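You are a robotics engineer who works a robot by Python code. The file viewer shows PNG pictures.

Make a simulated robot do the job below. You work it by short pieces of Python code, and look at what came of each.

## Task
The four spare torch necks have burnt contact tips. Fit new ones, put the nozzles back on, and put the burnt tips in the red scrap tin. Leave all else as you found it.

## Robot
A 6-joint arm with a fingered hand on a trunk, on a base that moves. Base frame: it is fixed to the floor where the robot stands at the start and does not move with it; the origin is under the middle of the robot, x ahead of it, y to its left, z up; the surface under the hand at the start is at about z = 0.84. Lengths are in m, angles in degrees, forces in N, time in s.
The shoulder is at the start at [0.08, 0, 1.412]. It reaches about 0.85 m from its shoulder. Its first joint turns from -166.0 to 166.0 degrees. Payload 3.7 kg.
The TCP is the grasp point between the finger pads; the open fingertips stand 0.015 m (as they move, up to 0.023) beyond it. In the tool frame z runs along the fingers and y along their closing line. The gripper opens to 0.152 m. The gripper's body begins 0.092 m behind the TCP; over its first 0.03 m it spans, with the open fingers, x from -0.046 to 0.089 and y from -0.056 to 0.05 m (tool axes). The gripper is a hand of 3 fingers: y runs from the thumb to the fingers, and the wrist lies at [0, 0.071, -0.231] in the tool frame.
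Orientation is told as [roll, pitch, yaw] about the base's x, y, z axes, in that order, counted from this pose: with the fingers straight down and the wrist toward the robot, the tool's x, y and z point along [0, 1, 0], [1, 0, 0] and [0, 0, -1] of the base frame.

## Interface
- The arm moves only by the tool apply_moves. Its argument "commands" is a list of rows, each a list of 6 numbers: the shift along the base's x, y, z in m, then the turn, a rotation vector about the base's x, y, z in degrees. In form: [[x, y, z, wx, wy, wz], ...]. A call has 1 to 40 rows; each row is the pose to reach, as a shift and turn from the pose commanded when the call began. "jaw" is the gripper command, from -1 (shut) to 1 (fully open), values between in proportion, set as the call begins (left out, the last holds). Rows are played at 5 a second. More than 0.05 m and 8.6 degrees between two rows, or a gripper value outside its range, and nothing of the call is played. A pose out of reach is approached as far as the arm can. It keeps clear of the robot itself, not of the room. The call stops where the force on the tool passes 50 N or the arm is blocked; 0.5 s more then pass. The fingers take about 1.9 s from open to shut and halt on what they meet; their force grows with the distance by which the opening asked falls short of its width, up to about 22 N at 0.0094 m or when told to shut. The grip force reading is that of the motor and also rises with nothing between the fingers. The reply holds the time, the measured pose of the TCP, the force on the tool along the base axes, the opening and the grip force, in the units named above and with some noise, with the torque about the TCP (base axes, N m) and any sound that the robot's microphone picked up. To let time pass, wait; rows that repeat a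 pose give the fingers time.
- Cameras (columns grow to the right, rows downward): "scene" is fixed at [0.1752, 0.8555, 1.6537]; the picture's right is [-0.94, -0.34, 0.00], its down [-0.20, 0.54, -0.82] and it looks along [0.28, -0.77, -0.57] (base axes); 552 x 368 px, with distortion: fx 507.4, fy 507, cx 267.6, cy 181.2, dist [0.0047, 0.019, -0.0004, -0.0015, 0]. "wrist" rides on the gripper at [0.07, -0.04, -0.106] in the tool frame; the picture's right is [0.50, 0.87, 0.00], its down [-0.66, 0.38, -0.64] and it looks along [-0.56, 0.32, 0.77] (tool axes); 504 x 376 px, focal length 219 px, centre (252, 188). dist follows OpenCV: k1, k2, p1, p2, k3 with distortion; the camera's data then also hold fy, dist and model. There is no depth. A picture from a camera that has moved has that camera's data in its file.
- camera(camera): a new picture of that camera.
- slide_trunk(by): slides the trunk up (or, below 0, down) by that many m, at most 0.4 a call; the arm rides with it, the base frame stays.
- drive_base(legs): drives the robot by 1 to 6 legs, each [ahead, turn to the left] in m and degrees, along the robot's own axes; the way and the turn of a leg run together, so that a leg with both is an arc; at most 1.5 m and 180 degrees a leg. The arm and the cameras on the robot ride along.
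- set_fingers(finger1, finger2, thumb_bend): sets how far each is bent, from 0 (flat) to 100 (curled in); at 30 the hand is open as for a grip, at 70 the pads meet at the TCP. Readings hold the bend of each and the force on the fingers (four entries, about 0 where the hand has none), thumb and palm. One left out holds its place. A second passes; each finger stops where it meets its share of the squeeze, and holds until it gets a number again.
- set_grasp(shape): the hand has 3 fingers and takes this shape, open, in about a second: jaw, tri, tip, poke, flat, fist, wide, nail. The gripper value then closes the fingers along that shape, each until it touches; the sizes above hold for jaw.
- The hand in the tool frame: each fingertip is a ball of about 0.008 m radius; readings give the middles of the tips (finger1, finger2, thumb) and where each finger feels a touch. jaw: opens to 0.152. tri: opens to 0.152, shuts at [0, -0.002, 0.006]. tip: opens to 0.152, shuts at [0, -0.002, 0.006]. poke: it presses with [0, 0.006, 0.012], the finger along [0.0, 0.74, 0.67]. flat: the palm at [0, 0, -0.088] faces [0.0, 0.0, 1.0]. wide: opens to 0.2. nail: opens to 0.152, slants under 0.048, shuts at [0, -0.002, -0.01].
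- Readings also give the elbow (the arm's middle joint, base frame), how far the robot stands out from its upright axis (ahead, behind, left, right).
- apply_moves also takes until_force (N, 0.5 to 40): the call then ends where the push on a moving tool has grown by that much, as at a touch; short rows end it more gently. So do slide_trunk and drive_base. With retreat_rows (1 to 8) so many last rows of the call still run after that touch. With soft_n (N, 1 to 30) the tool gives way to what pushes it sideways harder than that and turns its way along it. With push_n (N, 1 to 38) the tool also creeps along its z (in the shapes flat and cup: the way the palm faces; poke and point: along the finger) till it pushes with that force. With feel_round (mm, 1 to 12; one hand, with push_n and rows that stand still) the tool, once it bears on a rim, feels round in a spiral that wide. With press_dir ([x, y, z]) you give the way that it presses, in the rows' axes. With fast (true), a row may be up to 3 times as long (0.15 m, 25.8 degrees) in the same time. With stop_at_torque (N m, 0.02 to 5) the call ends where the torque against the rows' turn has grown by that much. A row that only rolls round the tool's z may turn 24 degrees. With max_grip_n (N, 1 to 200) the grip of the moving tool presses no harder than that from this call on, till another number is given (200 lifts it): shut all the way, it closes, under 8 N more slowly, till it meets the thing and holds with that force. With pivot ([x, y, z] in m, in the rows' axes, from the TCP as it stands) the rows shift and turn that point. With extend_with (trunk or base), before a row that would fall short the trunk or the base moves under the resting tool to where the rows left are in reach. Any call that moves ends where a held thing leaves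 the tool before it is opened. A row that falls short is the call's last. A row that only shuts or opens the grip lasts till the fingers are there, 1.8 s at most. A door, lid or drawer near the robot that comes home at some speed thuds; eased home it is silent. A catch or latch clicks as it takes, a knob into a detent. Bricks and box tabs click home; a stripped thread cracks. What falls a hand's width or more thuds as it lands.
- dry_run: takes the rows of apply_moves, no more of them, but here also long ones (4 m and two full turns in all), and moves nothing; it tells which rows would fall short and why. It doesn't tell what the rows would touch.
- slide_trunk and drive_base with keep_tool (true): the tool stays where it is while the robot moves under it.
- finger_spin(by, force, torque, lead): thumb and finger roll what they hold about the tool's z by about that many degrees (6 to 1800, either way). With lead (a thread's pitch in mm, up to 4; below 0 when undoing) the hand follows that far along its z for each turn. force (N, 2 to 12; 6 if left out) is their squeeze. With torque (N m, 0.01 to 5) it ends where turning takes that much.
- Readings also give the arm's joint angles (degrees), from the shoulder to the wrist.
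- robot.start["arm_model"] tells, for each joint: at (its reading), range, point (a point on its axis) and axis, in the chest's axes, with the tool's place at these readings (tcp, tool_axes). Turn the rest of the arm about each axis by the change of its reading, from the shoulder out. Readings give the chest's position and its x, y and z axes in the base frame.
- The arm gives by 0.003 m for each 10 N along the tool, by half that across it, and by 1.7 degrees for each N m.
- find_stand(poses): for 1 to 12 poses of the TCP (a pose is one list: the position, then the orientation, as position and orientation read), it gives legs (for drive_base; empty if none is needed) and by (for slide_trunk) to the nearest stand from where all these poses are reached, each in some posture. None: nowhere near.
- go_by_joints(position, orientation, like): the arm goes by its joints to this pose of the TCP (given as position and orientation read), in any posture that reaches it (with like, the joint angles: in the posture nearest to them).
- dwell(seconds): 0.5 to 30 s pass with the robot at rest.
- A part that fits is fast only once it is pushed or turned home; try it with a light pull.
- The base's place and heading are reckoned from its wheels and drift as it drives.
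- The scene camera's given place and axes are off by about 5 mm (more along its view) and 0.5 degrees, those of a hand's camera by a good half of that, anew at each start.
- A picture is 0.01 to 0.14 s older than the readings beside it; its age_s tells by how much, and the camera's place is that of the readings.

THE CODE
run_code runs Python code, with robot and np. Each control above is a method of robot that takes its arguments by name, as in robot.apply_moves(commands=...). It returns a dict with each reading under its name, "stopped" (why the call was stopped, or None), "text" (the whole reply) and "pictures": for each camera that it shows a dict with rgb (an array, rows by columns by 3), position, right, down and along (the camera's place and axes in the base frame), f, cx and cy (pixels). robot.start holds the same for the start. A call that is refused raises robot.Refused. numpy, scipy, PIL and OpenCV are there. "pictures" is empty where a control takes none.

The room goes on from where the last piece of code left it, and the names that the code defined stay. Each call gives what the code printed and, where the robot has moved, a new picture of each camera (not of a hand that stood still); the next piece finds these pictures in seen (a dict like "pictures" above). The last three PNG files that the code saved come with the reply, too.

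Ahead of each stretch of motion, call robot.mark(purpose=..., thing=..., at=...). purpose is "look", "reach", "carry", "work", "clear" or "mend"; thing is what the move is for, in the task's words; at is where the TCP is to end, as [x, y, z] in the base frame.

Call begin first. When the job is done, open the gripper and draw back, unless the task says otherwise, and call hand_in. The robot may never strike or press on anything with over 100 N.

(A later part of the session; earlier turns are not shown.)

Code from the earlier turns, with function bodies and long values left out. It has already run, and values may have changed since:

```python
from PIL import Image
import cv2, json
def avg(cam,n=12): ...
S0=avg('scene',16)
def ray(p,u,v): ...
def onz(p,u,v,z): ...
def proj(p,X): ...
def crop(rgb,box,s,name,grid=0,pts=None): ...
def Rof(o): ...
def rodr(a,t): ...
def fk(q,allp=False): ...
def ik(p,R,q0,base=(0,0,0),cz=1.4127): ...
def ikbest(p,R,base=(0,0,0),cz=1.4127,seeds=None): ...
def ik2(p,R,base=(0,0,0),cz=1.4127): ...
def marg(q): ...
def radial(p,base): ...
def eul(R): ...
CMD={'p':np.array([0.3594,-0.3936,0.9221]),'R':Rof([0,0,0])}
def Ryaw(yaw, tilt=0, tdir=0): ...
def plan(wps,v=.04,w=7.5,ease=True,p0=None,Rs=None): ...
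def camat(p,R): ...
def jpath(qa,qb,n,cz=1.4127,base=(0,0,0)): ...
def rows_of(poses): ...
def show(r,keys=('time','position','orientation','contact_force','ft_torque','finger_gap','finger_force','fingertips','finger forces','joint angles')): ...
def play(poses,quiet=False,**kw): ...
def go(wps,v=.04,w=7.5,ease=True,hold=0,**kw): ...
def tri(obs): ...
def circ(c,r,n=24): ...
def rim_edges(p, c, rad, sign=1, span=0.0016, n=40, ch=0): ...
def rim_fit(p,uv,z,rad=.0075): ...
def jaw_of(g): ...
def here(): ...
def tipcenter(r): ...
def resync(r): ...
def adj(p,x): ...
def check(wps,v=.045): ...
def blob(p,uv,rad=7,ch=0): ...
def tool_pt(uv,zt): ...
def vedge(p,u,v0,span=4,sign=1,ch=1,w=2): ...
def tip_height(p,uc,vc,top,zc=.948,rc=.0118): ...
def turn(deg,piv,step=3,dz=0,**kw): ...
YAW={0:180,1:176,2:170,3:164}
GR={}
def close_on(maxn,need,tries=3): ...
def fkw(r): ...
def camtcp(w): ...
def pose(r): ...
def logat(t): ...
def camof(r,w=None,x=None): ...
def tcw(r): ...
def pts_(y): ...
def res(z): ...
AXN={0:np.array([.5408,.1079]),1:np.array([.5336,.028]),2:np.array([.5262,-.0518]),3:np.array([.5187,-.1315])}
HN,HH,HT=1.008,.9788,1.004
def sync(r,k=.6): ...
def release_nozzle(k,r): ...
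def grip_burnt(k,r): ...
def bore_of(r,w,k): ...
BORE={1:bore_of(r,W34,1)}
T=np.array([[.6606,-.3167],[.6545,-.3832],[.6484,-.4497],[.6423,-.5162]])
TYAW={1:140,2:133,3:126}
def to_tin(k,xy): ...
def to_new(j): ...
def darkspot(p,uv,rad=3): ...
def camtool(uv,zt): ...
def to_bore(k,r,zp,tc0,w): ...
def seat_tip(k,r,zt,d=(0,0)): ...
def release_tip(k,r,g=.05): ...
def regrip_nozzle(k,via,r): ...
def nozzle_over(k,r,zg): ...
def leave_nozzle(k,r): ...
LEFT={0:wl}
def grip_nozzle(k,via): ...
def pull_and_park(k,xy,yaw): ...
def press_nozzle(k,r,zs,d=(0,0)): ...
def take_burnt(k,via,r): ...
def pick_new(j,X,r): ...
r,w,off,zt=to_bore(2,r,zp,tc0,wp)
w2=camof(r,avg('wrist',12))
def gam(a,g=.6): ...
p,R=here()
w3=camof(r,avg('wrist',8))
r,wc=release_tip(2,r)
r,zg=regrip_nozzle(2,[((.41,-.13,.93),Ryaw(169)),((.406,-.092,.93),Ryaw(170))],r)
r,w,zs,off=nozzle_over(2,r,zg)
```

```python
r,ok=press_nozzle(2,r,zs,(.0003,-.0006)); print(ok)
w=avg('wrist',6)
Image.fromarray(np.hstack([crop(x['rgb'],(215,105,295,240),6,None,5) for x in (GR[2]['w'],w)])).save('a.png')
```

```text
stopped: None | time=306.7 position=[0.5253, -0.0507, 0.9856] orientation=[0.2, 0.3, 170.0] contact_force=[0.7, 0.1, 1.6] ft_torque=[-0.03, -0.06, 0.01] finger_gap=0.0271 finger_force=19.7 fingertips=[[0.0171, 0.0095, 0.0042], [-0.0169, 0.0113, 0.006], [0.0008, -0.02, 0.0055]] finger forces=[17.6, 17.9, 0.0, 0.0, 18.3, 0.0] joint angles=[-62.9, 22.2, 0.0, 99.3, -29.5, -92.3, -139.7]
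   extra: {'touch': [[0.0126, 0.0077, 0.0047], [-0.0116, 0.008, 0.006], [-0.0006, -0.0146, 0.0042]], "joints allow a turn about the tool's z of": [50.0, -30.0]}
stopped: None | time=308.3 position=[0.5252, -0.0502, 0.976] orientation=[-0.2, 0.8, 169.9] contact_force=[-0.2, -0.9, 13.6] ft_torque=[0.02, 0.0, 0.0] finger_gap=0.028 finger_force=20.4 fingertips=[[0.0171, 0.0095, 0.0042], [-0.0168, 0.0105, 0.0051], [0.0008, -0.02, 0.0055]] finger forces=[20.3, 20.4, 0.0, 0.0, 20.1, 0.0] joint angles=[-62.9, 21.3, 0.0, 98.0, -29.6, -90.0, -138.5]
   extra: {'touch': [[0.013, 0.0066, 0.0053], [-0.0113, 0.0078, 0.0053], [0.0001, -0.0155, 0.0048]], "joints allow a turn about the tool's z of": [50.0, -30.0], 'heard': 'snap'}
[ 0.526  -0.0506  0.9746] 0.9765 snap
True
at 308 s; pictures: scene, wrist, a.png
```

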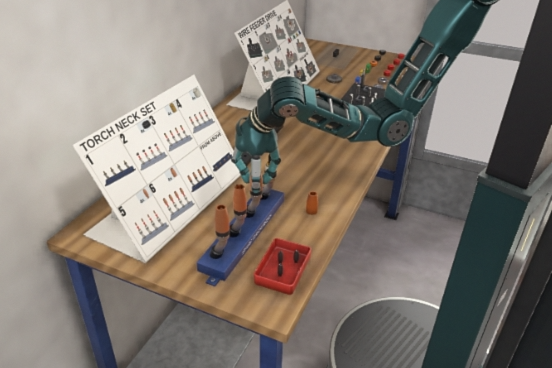

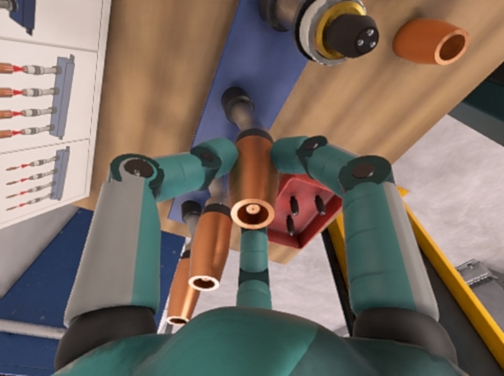

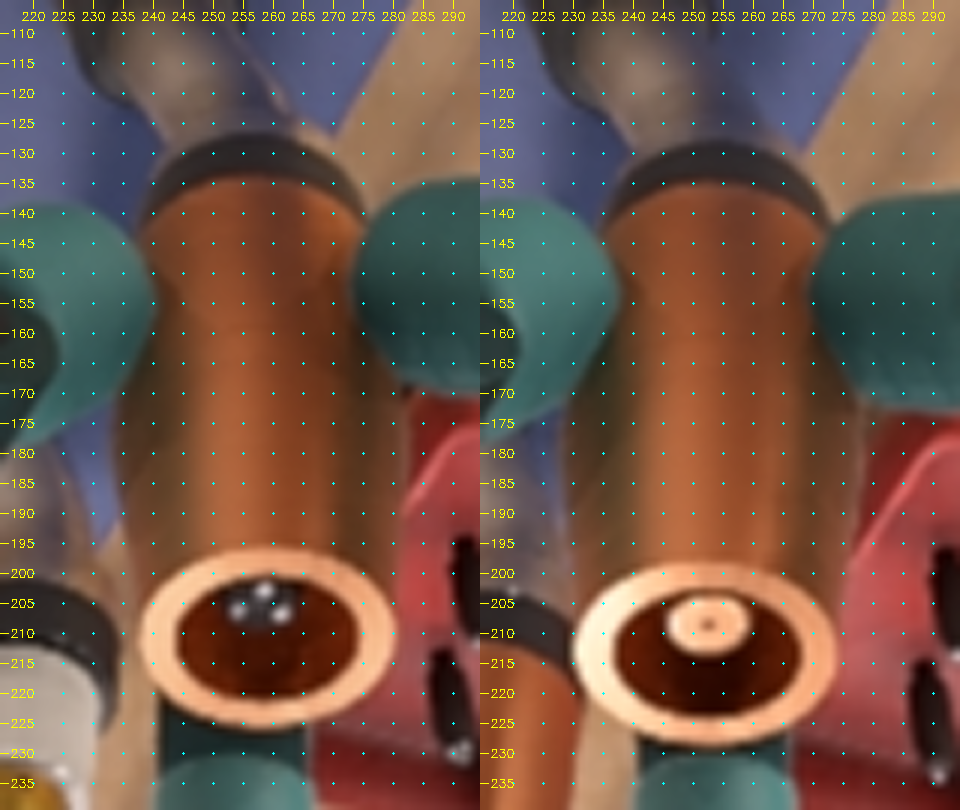

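```python
r,wl=leave_nozzle(2,r); LEFT[2]=wl; print('rim',rim_fit(wl,proj(wl,[*AXN[2],HN])[0],HN)[:2])
r,w=take_burnt(3,[((.523,-.08,1.04),Ryaw(169))],r)
assert BORE[3][1]<.0052 and np.linalg.norm(BORE[3][0][:2]-AXN[3])<.003
xy=(.424,.028)
robot.mark(purpose="carry",thing="burnt tip of the fourth torch neck",at=[*xy,.882])
wps=[((.465,-.095,1.02),Ryaw(172)),((.43,.008,.95),Ryaw(174)),((*xy,.882),Ryaw(174),.035)]
assert check(wps)>2
r=go(wps,v=.045); assert r['finger_force']>4
robot.mark(purpose="clear",thing="burnt tip of the fourth torch neck",at=[*xy,.93])
p,R=here()
r=play([(p,R),(p+[0,0,.008],R),(p+[0.002,-.003,.04],R)],jaw=jaw_of(.028)); wt=avg('wrist',3); St=avg('scene',4)
Image.fromarray(np.hstack([crop(wl['rgb'],(205,80,305,200),6,None),crop(w['rgb'],(215,105,290,195),8,None),crop(wt['rgb'],(130,20,380,260),3,None)])).save('a.png')
```

```text
stopped: None | time=309.9 position=[0.5246, -0.0502, 1.033] contact_force=[-0.2, 0.1, 0.5] finger_gap=0.0515
   extra: {"joints allow a turn about the tool's z of": [30.0, -30.0]}
rim (array([ 0.52563429, -0.0518838 ,  1.008     ]), np.float64(0.007687858592039397))
margins [14, 12, 12, 13, 15, 18, 19]
stopped: None | time=311.8 position=[0.519, -0.1318, 0.9953] orientation=[0.0, 0.5, 167.8] contact_force=[0.0, 0.7, -0.2] ft_torque=[-0.03, 0.0, -0.02] finger_gap=0.0278 finger_force=0.1 fingertips=[[0.0191, 0.0116, 0.005], [-0.0191, 0.0113, 0.0061], [-0.0003, -0.0229, 0.006]] finger forces=[0.0, 0.0, 0.1, 0.0, 0.0, 0.0] joint angles=[-53.7, 15.4, 0.0, 112.7, -25.9, -95.3, -147.8]
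   extra: {"joints allow a turn about the tool's z of": [40.0, -20.0]}
stopped: None | time=313.3 position=[0.5189, -0.1317, 0.994] orientation=[0.0, 0.5, 167.7] contact_force=[1.0, -0.4, -0.5] finger_gap=0.0069 finger_force=10.7 finger forces=[9.4, 9.0, 0.0, 0.1, 10.0, 0.0]
   extra: {'mean force': [0.58, -0.04, 0.43], 'touch': [[0.0047, 0.004, 0.0054], [-0.0065, 0.0049, 0.0063], [0.0006, -0.0036, 0.0053]], "joints allow a turn about the tool's z of": [40.0, -20.0]}
axis by fingers [ 0.5167 -0.1311  0.9888]
stopped: None | time=314.8 position=[0.5183, -0.1314, 1.0282] orientation=[0.0, 0.5, 167.7] contact_force=[0.6, 0.2, -0.5] ft_torque=[-0.03, -0.02, 0.01] finger_gap=0.0069 finger_force=9.7 fingertips=[[0.0105, 0.0058, 0.0061], [-0.0109, 0.0061, 0.0061], [0.0006, -0.0089, 0.0063]] finger forces=[9.5, 9.2, 0.1, 0.0, 9.7, 0.1] joint angles=[-53.7, 18.3, 0.0, 116.3, -26.4, -101.1, -150.7]
   extra: {'touch': [[0.0044, 0.0038, 0.0059], [-0.0054, 0.005, 0.0069], [-0.0001, -0.0037, 0.0058]], "joints allow a turn about the tool's z of": [30.0, -20.0]}
bore (array([ 0.51791509, -0.13145387,  0.9788    ]), np.float64(0.004520058499781018), array([253.98715328, 138.99800807]))
margins [12, 11, 12, 14, 18, 22, 26, 30, 32]
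stopped: None | time=317.0 position=[0.4241, 0.0285, 0.8813] orientation=[0.0, 0.4, 174.0] contact_force=[0.8, -0.6, -0.2] ft_torque=[0.0, 0.04, -0.02] finger_gap=0.0069 finger_force=10.3 fingertips=[[0.0105, 0.0058, 0.0061], [-0.0109, 0.0061, 0.0061], [0.0006, -0.0089, 0.0063]] finger forces=[9.1, 9.2, 0.0, 0.0, 9.0, 0.0] joint angles=[-81.1, 15.9, 0.0, 85.8, -35.8, -82.7, -118.0]
   extra: {'touch': [[0.005, 0.004, 0.0064], [-0.0061, 0.005, 0.0054], [0.0004, -0.0035, 0.0061]], "joints allow a turn about the tool's z of": [60.0, -40.0]}
stopped: None | time=318.9 position=[0.425, 0.0241, 0.9224] orientation=[-0.1, 0.4, 174.0] contact_force=[0.0, 0.9, 0.1] ft_torque=[0.01, -0.02, 0.03] finger_gap=0.0274 finger_force=0.1 fingertips=[[0.0209, 0.0118, 0.007], [-0.0189, 0.0103, 0.0056], [0.0003, -0.0211, 0.0064]] finger forces=[0.0, 0.1, 0.0, 0.0, 0.0, 0.1] joint angles=[-80.6, 16.4, 0.0, 93.8, -35.3, -89.3, -123.3]
   extra: {"joints allow a turn about the tool's z of": [50.0, -40.0]}
at 319 s; pictures: scene, wrist, a.png
```

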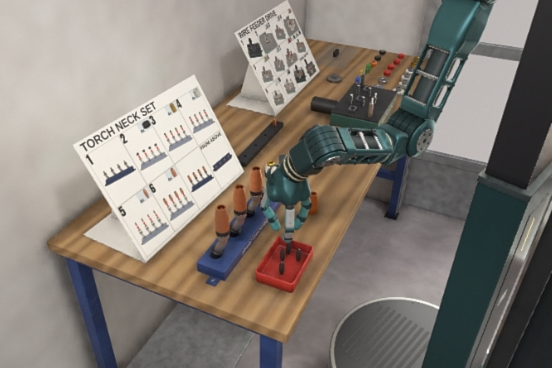

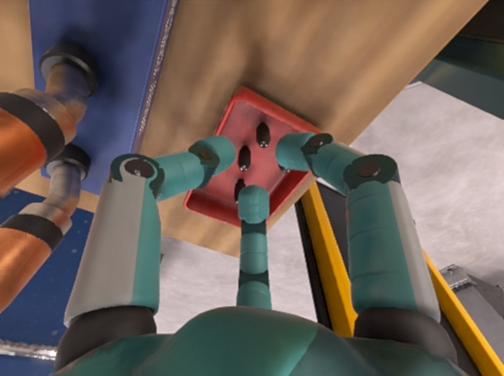

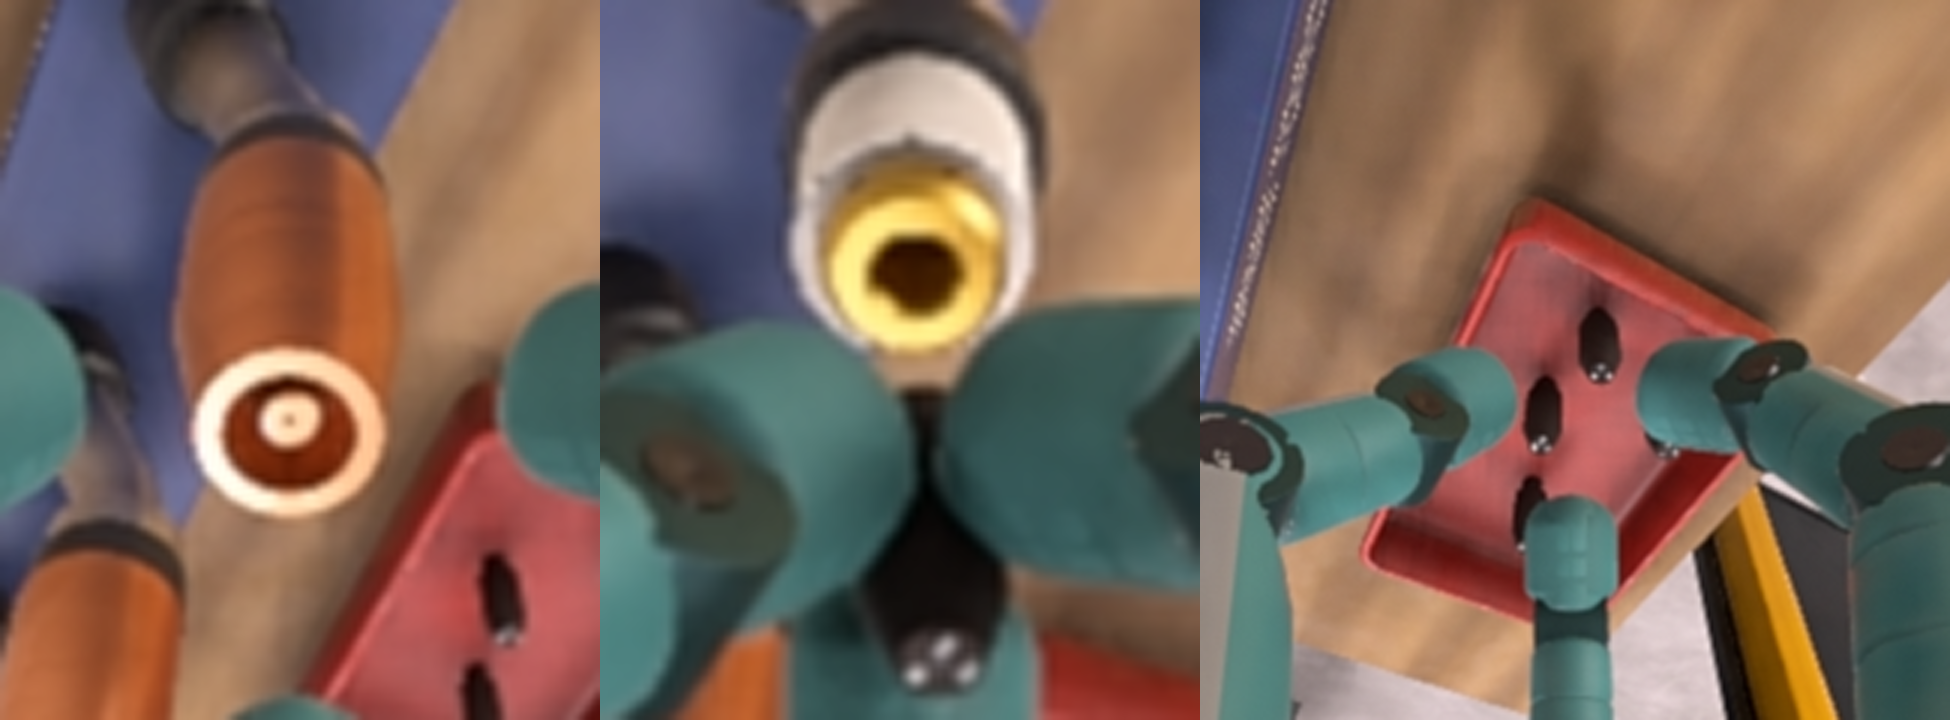

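```python
St=avg('scene',12)
Image.fromarray(np.hstack([crop(x['rgb'],(240,225,325,305),9,None,10) for x in (S0,St)])).save('a.png')
```

```text
at 319 s; pictures: a.png
```

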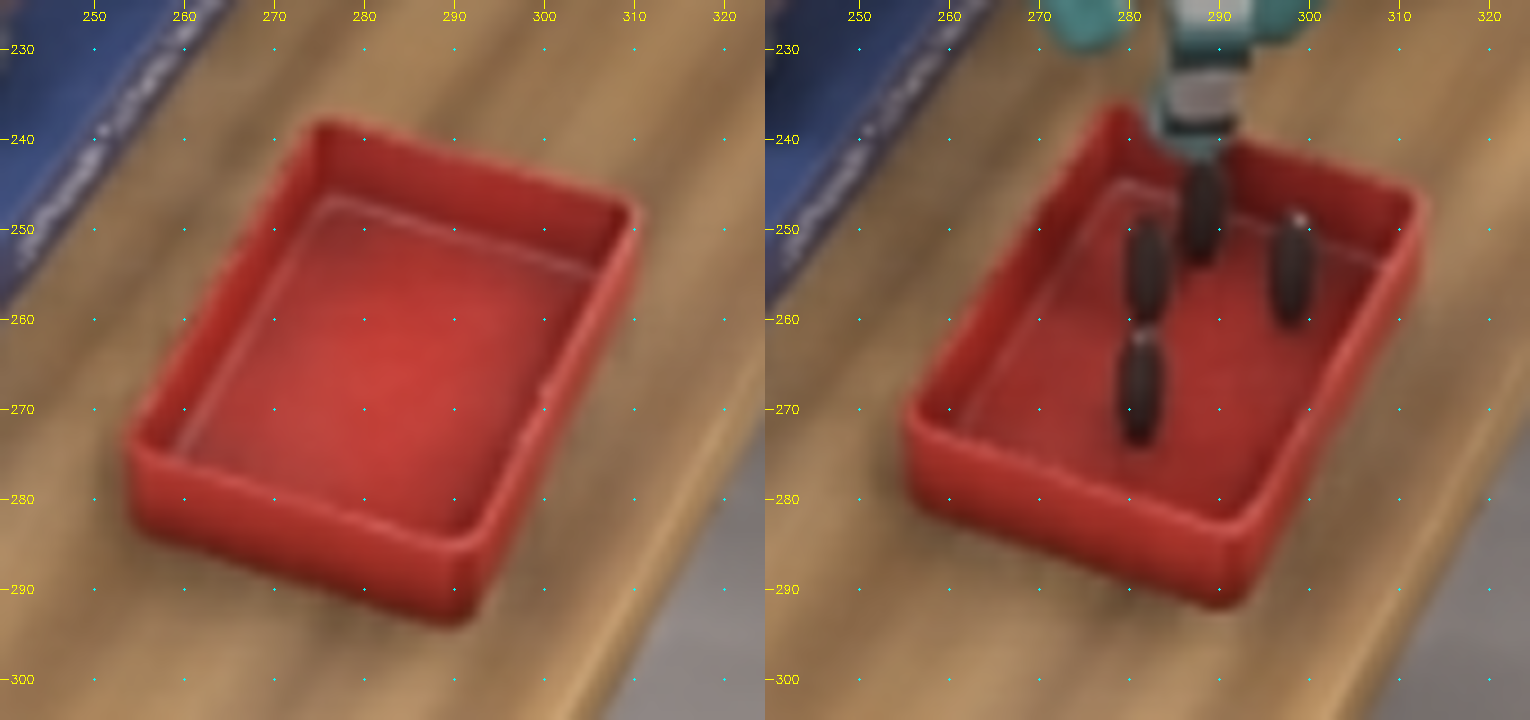

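```python
def to_new(j):
    robot.mark(purpose="reach",thing="new contact tip",at=[*T[j],.8745])
    p=CMD['p']; t=T[j]; y=TYAW[j]
    wps=[((.445,p[1]-.07,1.01),Ryaw(172)),((.505,-.17,1.04),Ryaw(161)),((t[0]-.03,t[1]+.06,.985),Ryaw(y+5)),((*t,.912),Ryaw(y),.035)]
    assert check(wps)>2
    r=go(wps,v=.047,jaw=jaw_of(.028)); w=camof(r,avg('wrist',8))
    uv=blob(w,proj(w,[*t,.8821])[0],6); X=onz(w,*uv,.8821); print('new tip at',X.round(4),uv)
    return r,w,X,uv
rows,ps,Rm=plan([((.445,CMD['p'][1]-.07,1.01),Ryaw(172)),((.505,-.17,1.04),Ryaw(161)),((T[3][0]-.03,T[3][1]+.06,.985),Ryaw(131))],.047)
print([ (round(np.linalg.norm(p[:2]-AXN[3]),3),round(p[2],3)) for p in ps[:10]])
r,w,X,uv=to_new(3)
uv=darkspot(w,uv); X=onz(w,*uv,.8821); print(uv,X.round(4),T[3]); wpre=w
assert np.linalg.norm(X[:2]-T[3])<.004
X[:2]=(X[:2]+T[3])/2
r,zp,tc0,wp=pick_new(3,X,r)
r,w,off,zt=to_bore(3,r,zp,tc0,wp)
print(pose(r)[0],zt,tipcenter(r)[0],vedge(w,253,117))
Image.fromarray(np.hstack([crop(gam(wp['rgb']),(225,110,280,195),12,None,5),crop(gam(w['rgb']),(225,110,280,195),12,None,5,proj(w,circ([*AXN[3],HH],.0046,12)))])).save('a.png')
```

```text
[(np.float64(0.173), np.float64(0.939)), (np.float64(0.154), np.float64(0.971)), (np.float64(0.127), np.float64(1.001)), (np.float64(0.096), np.float64(1.017)), (np.float64(0.059), np.float64(1.029)), (np.float64(0.029), np.float64(1.038)), (np.float64(0.046), np.float64(1.04)), (np.float64(0.083), np.float64(1.039)), (np.float64(0.124), np.float64(1.037)), (np.float64(0.165), np.float64(1.033))]
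margins [23, 17, 13, 10, 8, 8, 9, 10, 12, 15, 17, 18, 19, 21, 23, 26, 29, 30]
stopped: None | time=323.1 position=[0.6399, -0.5195, 0.9108] orientation=[0.2, 0.4, 125.8] contact_force=[0.1, -0.4, -0.5] ft_torque=[0.03, 0.01, 0.01] finger_gap=0.0266 finger_force=0.1 fingertips=[[0.019, 0.0114, 0.0063], [-0.0189, 0.0103, 0.0056], [0.0003, -0.0211, 0.0064]] finger forces=[0.1, 0.0, 0.1, 0.0, 0.0, 0.1] joint angles=[-3.4, 34.1, 0.0, 62.1, -24.2, -63.2, -141.5]
   extra: {"joints allow a turn about the tool's z of": [50.0, -20.0]}
new tip at [ 0.6395 -0.5196  0.8821] [253.88399347 151.32097233]
[251.61260354 151.57572525] [ 0.6411 -0.5201  0.8821] [ 0.64139465 -0.51831149]
stopped: None | time=324.2 position=[0.6434, -0.5186, 0.8753] orientation=[0.2, 0.7, 125.9] contact_force=[-0.7, -0.1, 0.4] ft_torque=[-0.01, -0.04, 0.02] finger_gap=0.0254 finger_force=0.1 fingertips=[[0.0181, 0.0095, 0.0059], [-0.0182, 0.0102, 0.0057], [0.0003, -0.0201, 0.0065]] finger forces=[0.1, 0.1, 0.0, 0.0, 0.1, 0.1] joint angles=[-3.6, 35.6, 0.0, 51.4, -26.7, -55.0, -136.7]
   extra: {"joints allow a turn about the tool's z of": [30.0, -20.0]}
stopped: None | time=326.2 position=[0.6424, -0.52, 0.8747] orientation=[0.2, 0.7, 125.9] contact_force=[0.7, -1.3, -0.5] finger_gap=0.0079 finger_force=10.8 finger forces=[10.0, 9.2, 0.0, 0.0, 9.4, 0.0]
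   extra: {'mean force': [0.02, 0.19, 0.25], 'touch': [[0.0061, 0.0042, 0.0054], [-0.0037, 0.0046, 0.0062], [0.0002, -0.0057, 0.0066]], "joints allow a turn about the tool's z of": [30.0, -20.0]}
picked at [ 0.6407 -0.5192  0.8686] [0.0013 0.0009 0.0061] 0.8747096139077258
in hand: fingers [0.0013 0.0009 0.0061] camera [ 0.0026  0.0002 -0.0074] [256.08226346 180.87978104]
margins [28, 24, 20, 18, 16, 14, 14, 14, 12, 11, 10, 11, 12, 15, 16]
stopped: None | time=331.1 position=[0.5196, -0.1292, 1.0117] orientation=[-0.1, 0.3, 168.0] contact_force=[0.2, 0.1, 0.4] ft_torque=[-0.02, -0.02, -0.02] finger_gap=0.0082 finger_force=9.7 fingertips=[[0.0111, 0.0072, 0.0057], [-0.0097, 0.0049, 0.0063], [0.0002, -0.0107, 0.0064]] finger forces=[9.4, 8.5, 0.0, 0.0, 9.1, 0.0] joint angles=[-53.7, 17.2, 0.0, 114.0, -25.9, -98.1, -149.2]
   extra: {'touch': [[0.0062, 0.0043, 0.0064], [-0.0037, 0.0029, 0.0065], [0.0017, -0.0046, 0.0062]], "joints allow a turn about the tool's z of": [40.0, -20.0]}
[ 0.51988681 -0.12950846  1.01153792] 1.005709613907726 [0.0012674  0.00091873 0.00613333] 118.1999999999997
at 331 s; pictures: scene, wrist, a.png
```

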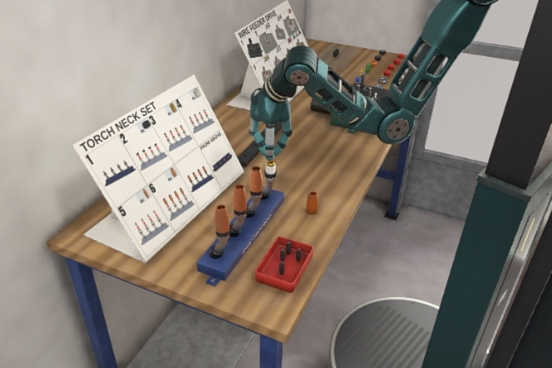

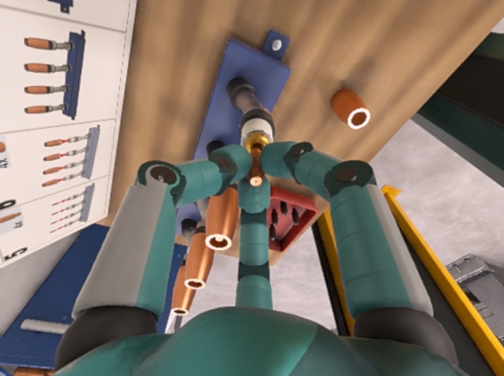

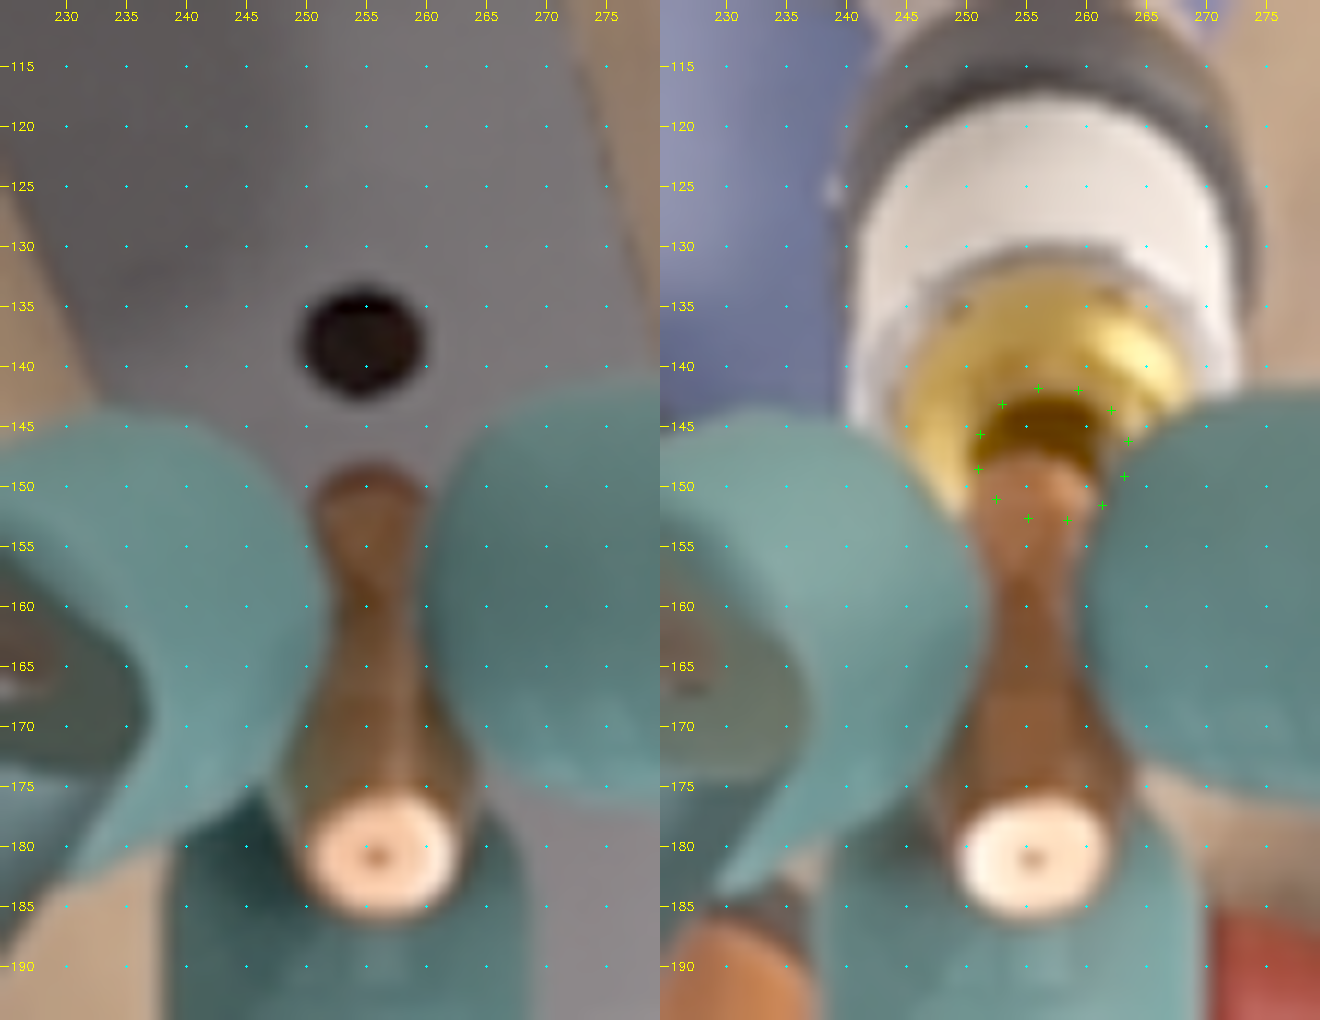

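```python
def seat_tip(k,r,zt,d=(0,0)):
    z0=pose(r)[0][2]; p,R=here(); zs=zt-.0092; d=np.r_[d,0]
    dz=[z for z in np.arange(.002,z0-zs+.0075,.0026)]
    r=play([(p+d-[0,0,z],R) for z in dz],until_force=5); print('seat at',round(zs,4),'reached',pose(r)[0].round(4))
    return r,abs(pose(r)[0][2]-zs)<.0025
r,ok=seat_tip(3,r,zt,(-.0007,.0007)); print(ok)
w2=avg('wrist',6); crop(gam(w2['rgb']),(225,110,280,195),10,'a.png',5)
```

```text
stopped: stopped in row 8: the force on the tool changed by as much as was asked; the commanded pose now lies on the row's line, as far along as the tool got | time=333.3 position=[0.5191, -0.1291, 0.9975] orientation=[-0.1, 0.4, 168.0] contact_force=[0.9, 0.3, 1.8] ft_torque=[-0.03, 0.01, 0.01] finger_gap=0.0082 finger_force=9.8 fingertips=[[0.0111, 0.0072, 0.0057], [-0.0097, 0.0049, 0.0063], [0.0002, -0.0107, 0.0064]] finger forces=[9.8, 8.9, 0.1, 0.0, 9.8, 0.1] joint angles=[-53.8, 15.7, 0.0, 112.6, -25.8, -95.5, -147.9]
   extra: {'touch': [[0.0065, 0.0041, 0.0058], [-0.0043, 0.0024, 0.0062], [0.0007, -0.0058, 0.0062]], "joints allow a turn about the tool's z of": [40.0, -20.0], 'stopped in row 8': "the force on the tool changed by as much as was asked; the commanded pose now lies on the row's line, as far along as the tool got"}
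seat at 0.9965 reached [ 0.5189 -0.1295  0.997 ]
True
at 333 s; pictures: scene, wrist, a.png
```

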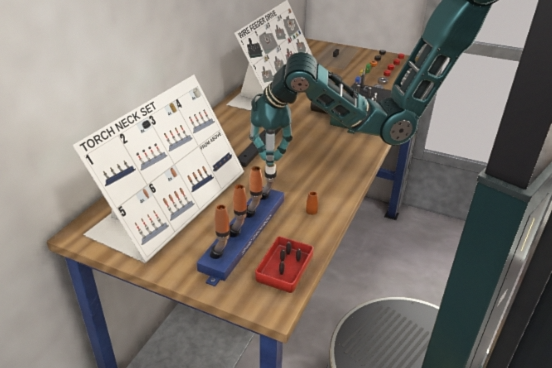

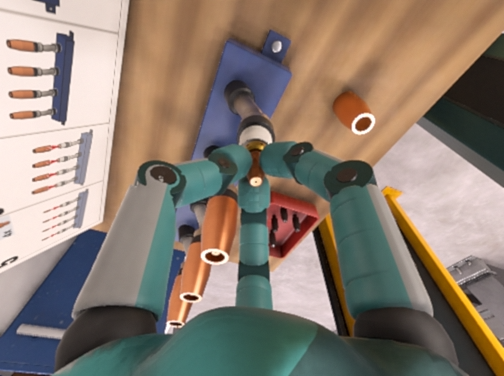

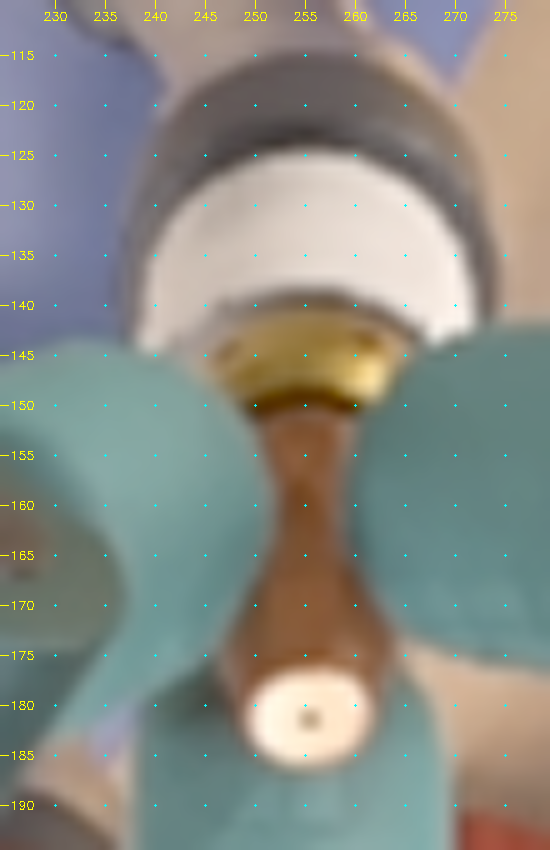

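```python
r,wc=release_tip(3,r)
sync(r)
r,zg=regrip_nozzle(3,[((.468,-.143,1.022),Ryaw(168)),((.425,-.151,.965),Ryaw(168))],r)
r,w,zs,off=nozzle_over(3,r,zg)
print(pose(r)[0][2]-zs)
crop(gam(w['rgb'],.8),(225,105,285,160),15,'a.png',5,np.vstack([proj(w,circ([*AXN[3],.9515],.0118,16))]))
crop(wc['rgb'],(215,90,290,180),6,'b.png',5)
```

```text
tip height check (array([ 0.5178, -0.1313]), array([ 0.5178, -0.1313,  1.0033]), np.float64(109.15))
margins [12, 10, 14, 21, 26, 31, 35, 36]
stopped: None | time=337.8 position=[0.4125, -0.1523, 0.8661] orientation=[0.2, -0.2, 168.0] contact_force=[0.6, -0.7, -0.1] ft_torque=[-0.02, -0.02, -0.02] finger_gap=0.0503 finger_force=0.1 fingertips=[[0.0289, 0.0166, 0.0061], [-0.0293, 0.0171, 0.006], [0.0, -0.0322, 0.0061]] finger forces=[0.1, 0.0, 0.0, 0.0, 0.0, 0.0] joint angles=[-61.4, -7.2, 0.0, 111.1, -30.2, -77.6, -130.6]
   extra: {"joints allow a turn about the tool's z of": [60.0, -30.0]}
rim [ 0.4123 -0.1545  0.8965] 0.0077 tcp [ 0.4125 -0.1524  0.8663]
stopped: None | time=340.3 position=[0.4124, -0.1532, 0.867] orientation=[0.2, -0.1, 168.0] contact_force=[-0.3, 0.3, -0.1] finger_gap=0.0274 finger_force=18.3 finger forces=[14.8, 15.1, 0.1, 0.0, 14.6, 0.0]
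   extra: {'mean force': [-0.03, -0.1, 0.08], 'touch': [[0.0144, 0.0078, 0.0049], [-0.012, 0.008, 0.0061], [-0.0003, -0.015, 0.0053]], "joints allow a turn about the tool's z of": [60.0, -30.0]}
[ 0.0008 -0.0003  0.0054] 0.8663951087298254
in hand [ 0.0008 -0.0003  0.0054] [ 0.0017  0.     -0.0301] home z 0.9779
margins [33, 29, 23, 16, 10, 5, 8, 10, 13, 16, 17]
stopped: None | time=342.9 position=[0.5184, -0.131, 1.0065] orientation=[0.2, -0.2, 168.0] contact_force=[0.5, -0.4, -1.0] ft_torque=[-0.03, 0.03, -0.02] finger_gap=0.0272 finger_force=19.5 fingertips=[[0.0175, 0.0107, 0.005], [-0.0174, 0.0104, 0.0047], [0.0008, -0.0205, 0.0052]] finger forces=[16.9, 17.1, 0.0, 0.0, 17.1, 0.0] joint angles=[-53.8, 16.8, 0.0, 113.4, -25.8, -97.8, -148.9]
   extra: {'touch': [[0.0138, 0.0068, 0.0048], [-0.012, 0.0072, 0.0053], [-0.0001, -0.015, 0.0059]], "joints allow a turn about the tool's z of": [40.0, -20.0]}
tcp [ 0.5179 -0.1302  1.0062] aim [ 0.5179 -0.1301]
0.028282792525213818
at 343 s; pictures: scene, wrist, a.png, b.png
```

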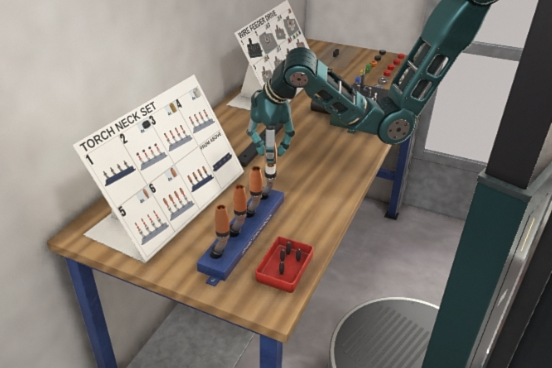

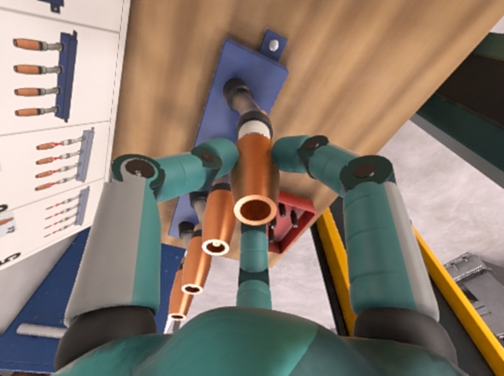

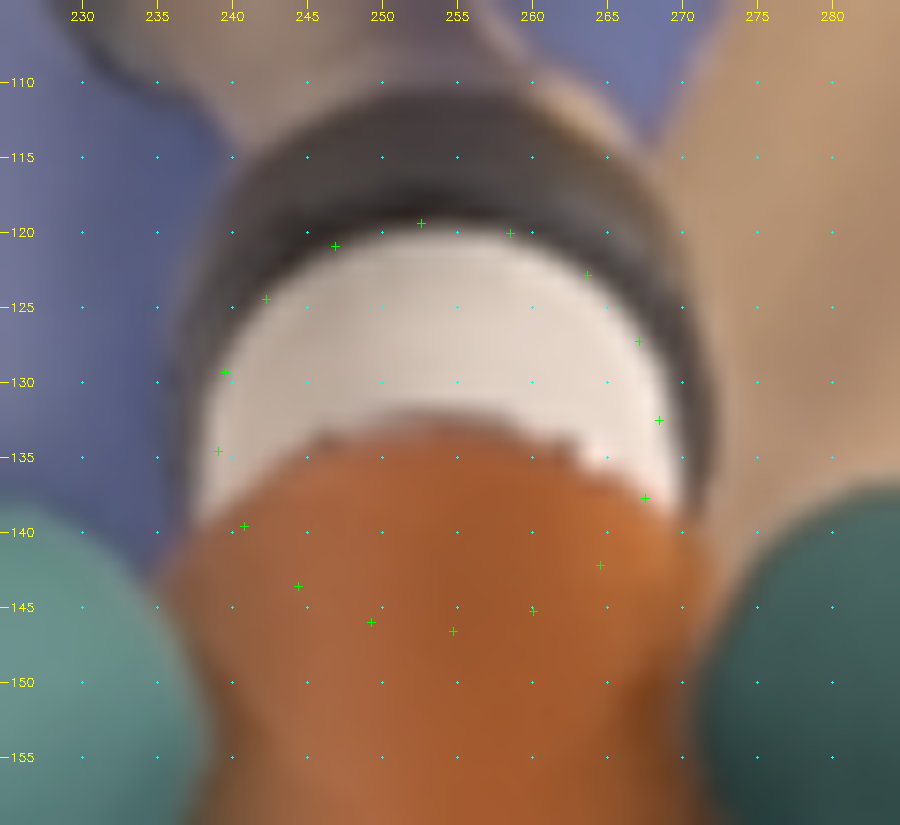

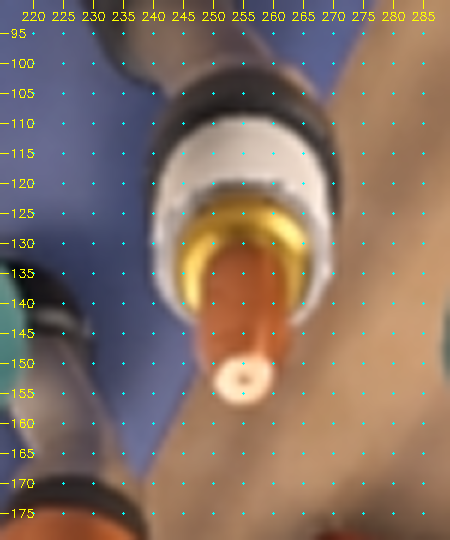

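```python
r,ok=press_nozzle(3,r,zs,(.0002,-.0002)); print(ok)
w=avg('wrist',6)
Image.fromarray(np.hstack([crop(x['rgb'],(215,105,295,240),6,None,5) for x in (GR[3]['w'],w)])).save('a.png')
```

```text
stopped: None | time=344.6 position=[0.5166, -0.1304, 0.9868] orientation=[0.2, -0.1, 168.0] contact_force=[-0.2, -1.8, 0.6] ft_torque=[-0.02, 0.02, 0.06] finger_gap=0.0272 finger_force=20.1 fingertips=[[0.0175, 0.0107, 0.005], [-0.0174, 0.0104, 0.0047], [0.0008, -0.0205, 0.0052]] finger forces=[17.7, 17.1, 0.0, 0.0, 17.6, 0.1] joint angles=[-54.0, 15.1, 0.0, 111.2, -25.8, -94.2, -147.1]
   extra: {'touch': [[0.0138, 0.0084, 0.0054], [-0.012, 0.006, 0.0047], [0.0003, -0.0154, 0.0056]], "joints allow a turn about the tool's z of": [40.0, -20.0]}
stopped: None | time=346.4 position=[0.5175, -0.1302, 0.977] orientation=[-0.1, 0.4, 168.0] contact_force=[-2.6, -3.1, 17.4] ft_torque=[-0.01, 0.02, 0.0] finger_gap=0.0286 finger_force=20.0 fingertips=[[0.0175, 0.0107, 0.005], [-0.0165, 0.0094, 0.0051], [0.0008, -0.0205, 0.0052]] finger forces=[21.8, 20.8, 0.1, 0.0, 20.9, 0.0] joint angles=[-53.9, 14.2, 0.0, 109.5, -25.8, -91.3, -145.9]
   extra: {'touch': [[0.014, 0.0082, 0.0047], [-0.0113, 0.0072, 0.0053], [0.0008, -0.015, 0.0051]], "joints allow a turn about the tool's z of": [50.0, -20.0], 'heard': 'snap'}
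[ 0.5193 -0.1292  0.9757] 0.9779 snap
True
at 346 s; pictures: scene, wrist, a.png
```

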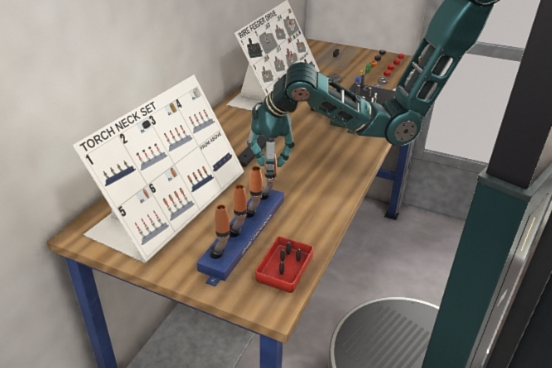

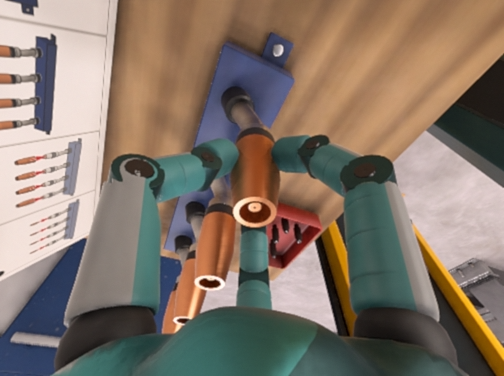

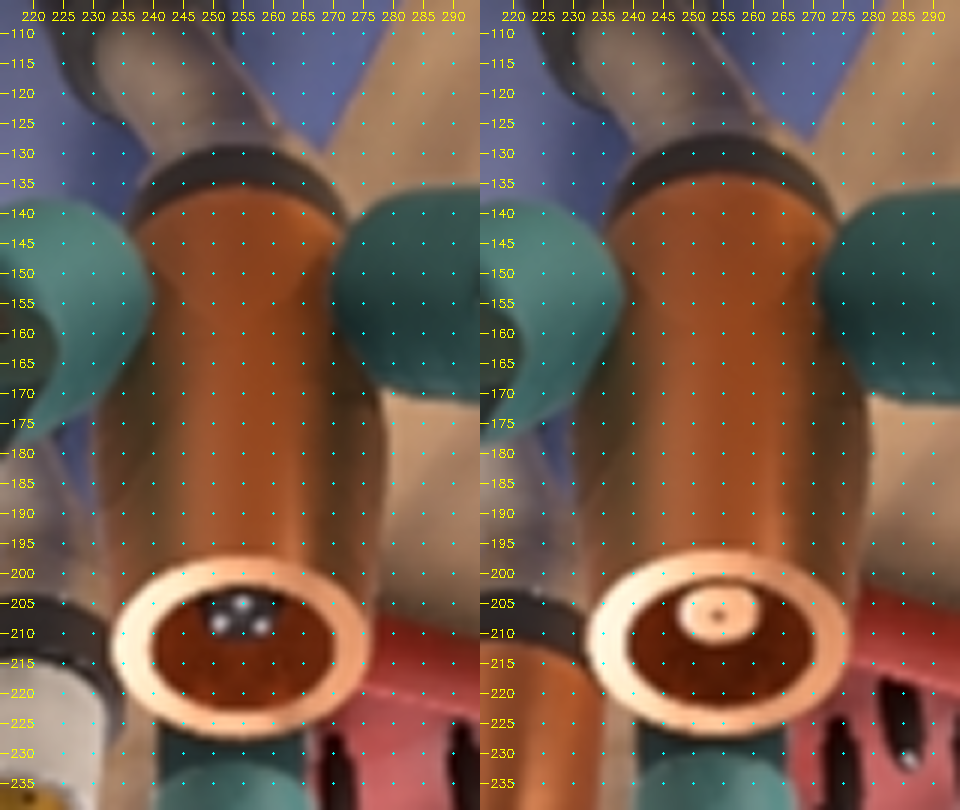

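```python
r,wl=leave_nozzle(3,r); LEFT[3]=wl; print('rim',rim_fit(wl,proj(wl,[*AXN[3],HN])[0],HN)[:2])
robot.mark(purpose="clear",thing="torch necks",at=[.52,-.32,1.05])
wps=[((.52,-.2,1.055),Ryaw(160)),((.52,-.32,1.05),Ryaw(146))]
assert check(wps)>2
r=go(wps,v=.045,jaw=1,hold=2)
SF=avg('scene',16); WF=avg('wrist',6)
Image.fromarray(np.hstack([crop(x['rgb'],(190,135,325,300),6,None) for x in (S0,SF)])).save('a.png')
dif=np.abs(SF['rgb'].astype(int)-S0['rgb']).sum(2); Image.fromarray(cv2.resize(np.clip(dif*2,0,255).astype(np.uint8),None,fx=2.5,fy=2.5)).save('b.png')
Image.fromarray(np.hstack([crop(LEFT[k]['rgb'],(215,90,295,185),5,None) for k in range(4)])).save('c.png')
```

```text
stopped: None | time=348.1 position=[0.5187, -0.1291, 1.0297] contact_force=[0.8, 0.1, 0.4] finger_gap=0.0483
   extra: {"joints allow a turn about the tool's z of": [30.0, -20.0]}
rim (array([ 0.51808081, -0.13139926,  1.008     ]), np.float64(0.007705751706943058))
margins [11, 9, 7, 7, 7, 8, 8]
stopped: None | time=349.9 position=[0.5201, -0.3181, 1.0506] orientation=[0.0, 0.0, 146.0] contact_force=[0.0, 0.7, 0.4] ft_torque=[0.0, -0.03, 0.03] finger_gap=0.1506 finger_force=0.1 fingertips=[[0.0737, 0.0414, 0.0062], [-0.0735, 0.0419, 0.0059], [-0.0003, -0.0836, 0.0062]] finger forces=[0.1, 0.1, 0.1, 0.1, 0.1, 0.0] joint angles=[-26.1, 16.4, 0.0, 125.8, -23.5, -106.7, -157.7]
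   extra: {'mean force': [0.48, 0.2, -0.34], "joints allow a turn about the tool's z of": [20.0, -20.0]}
at 350 s; pictures: scene, wrist, a.png, b.png, c.png
```

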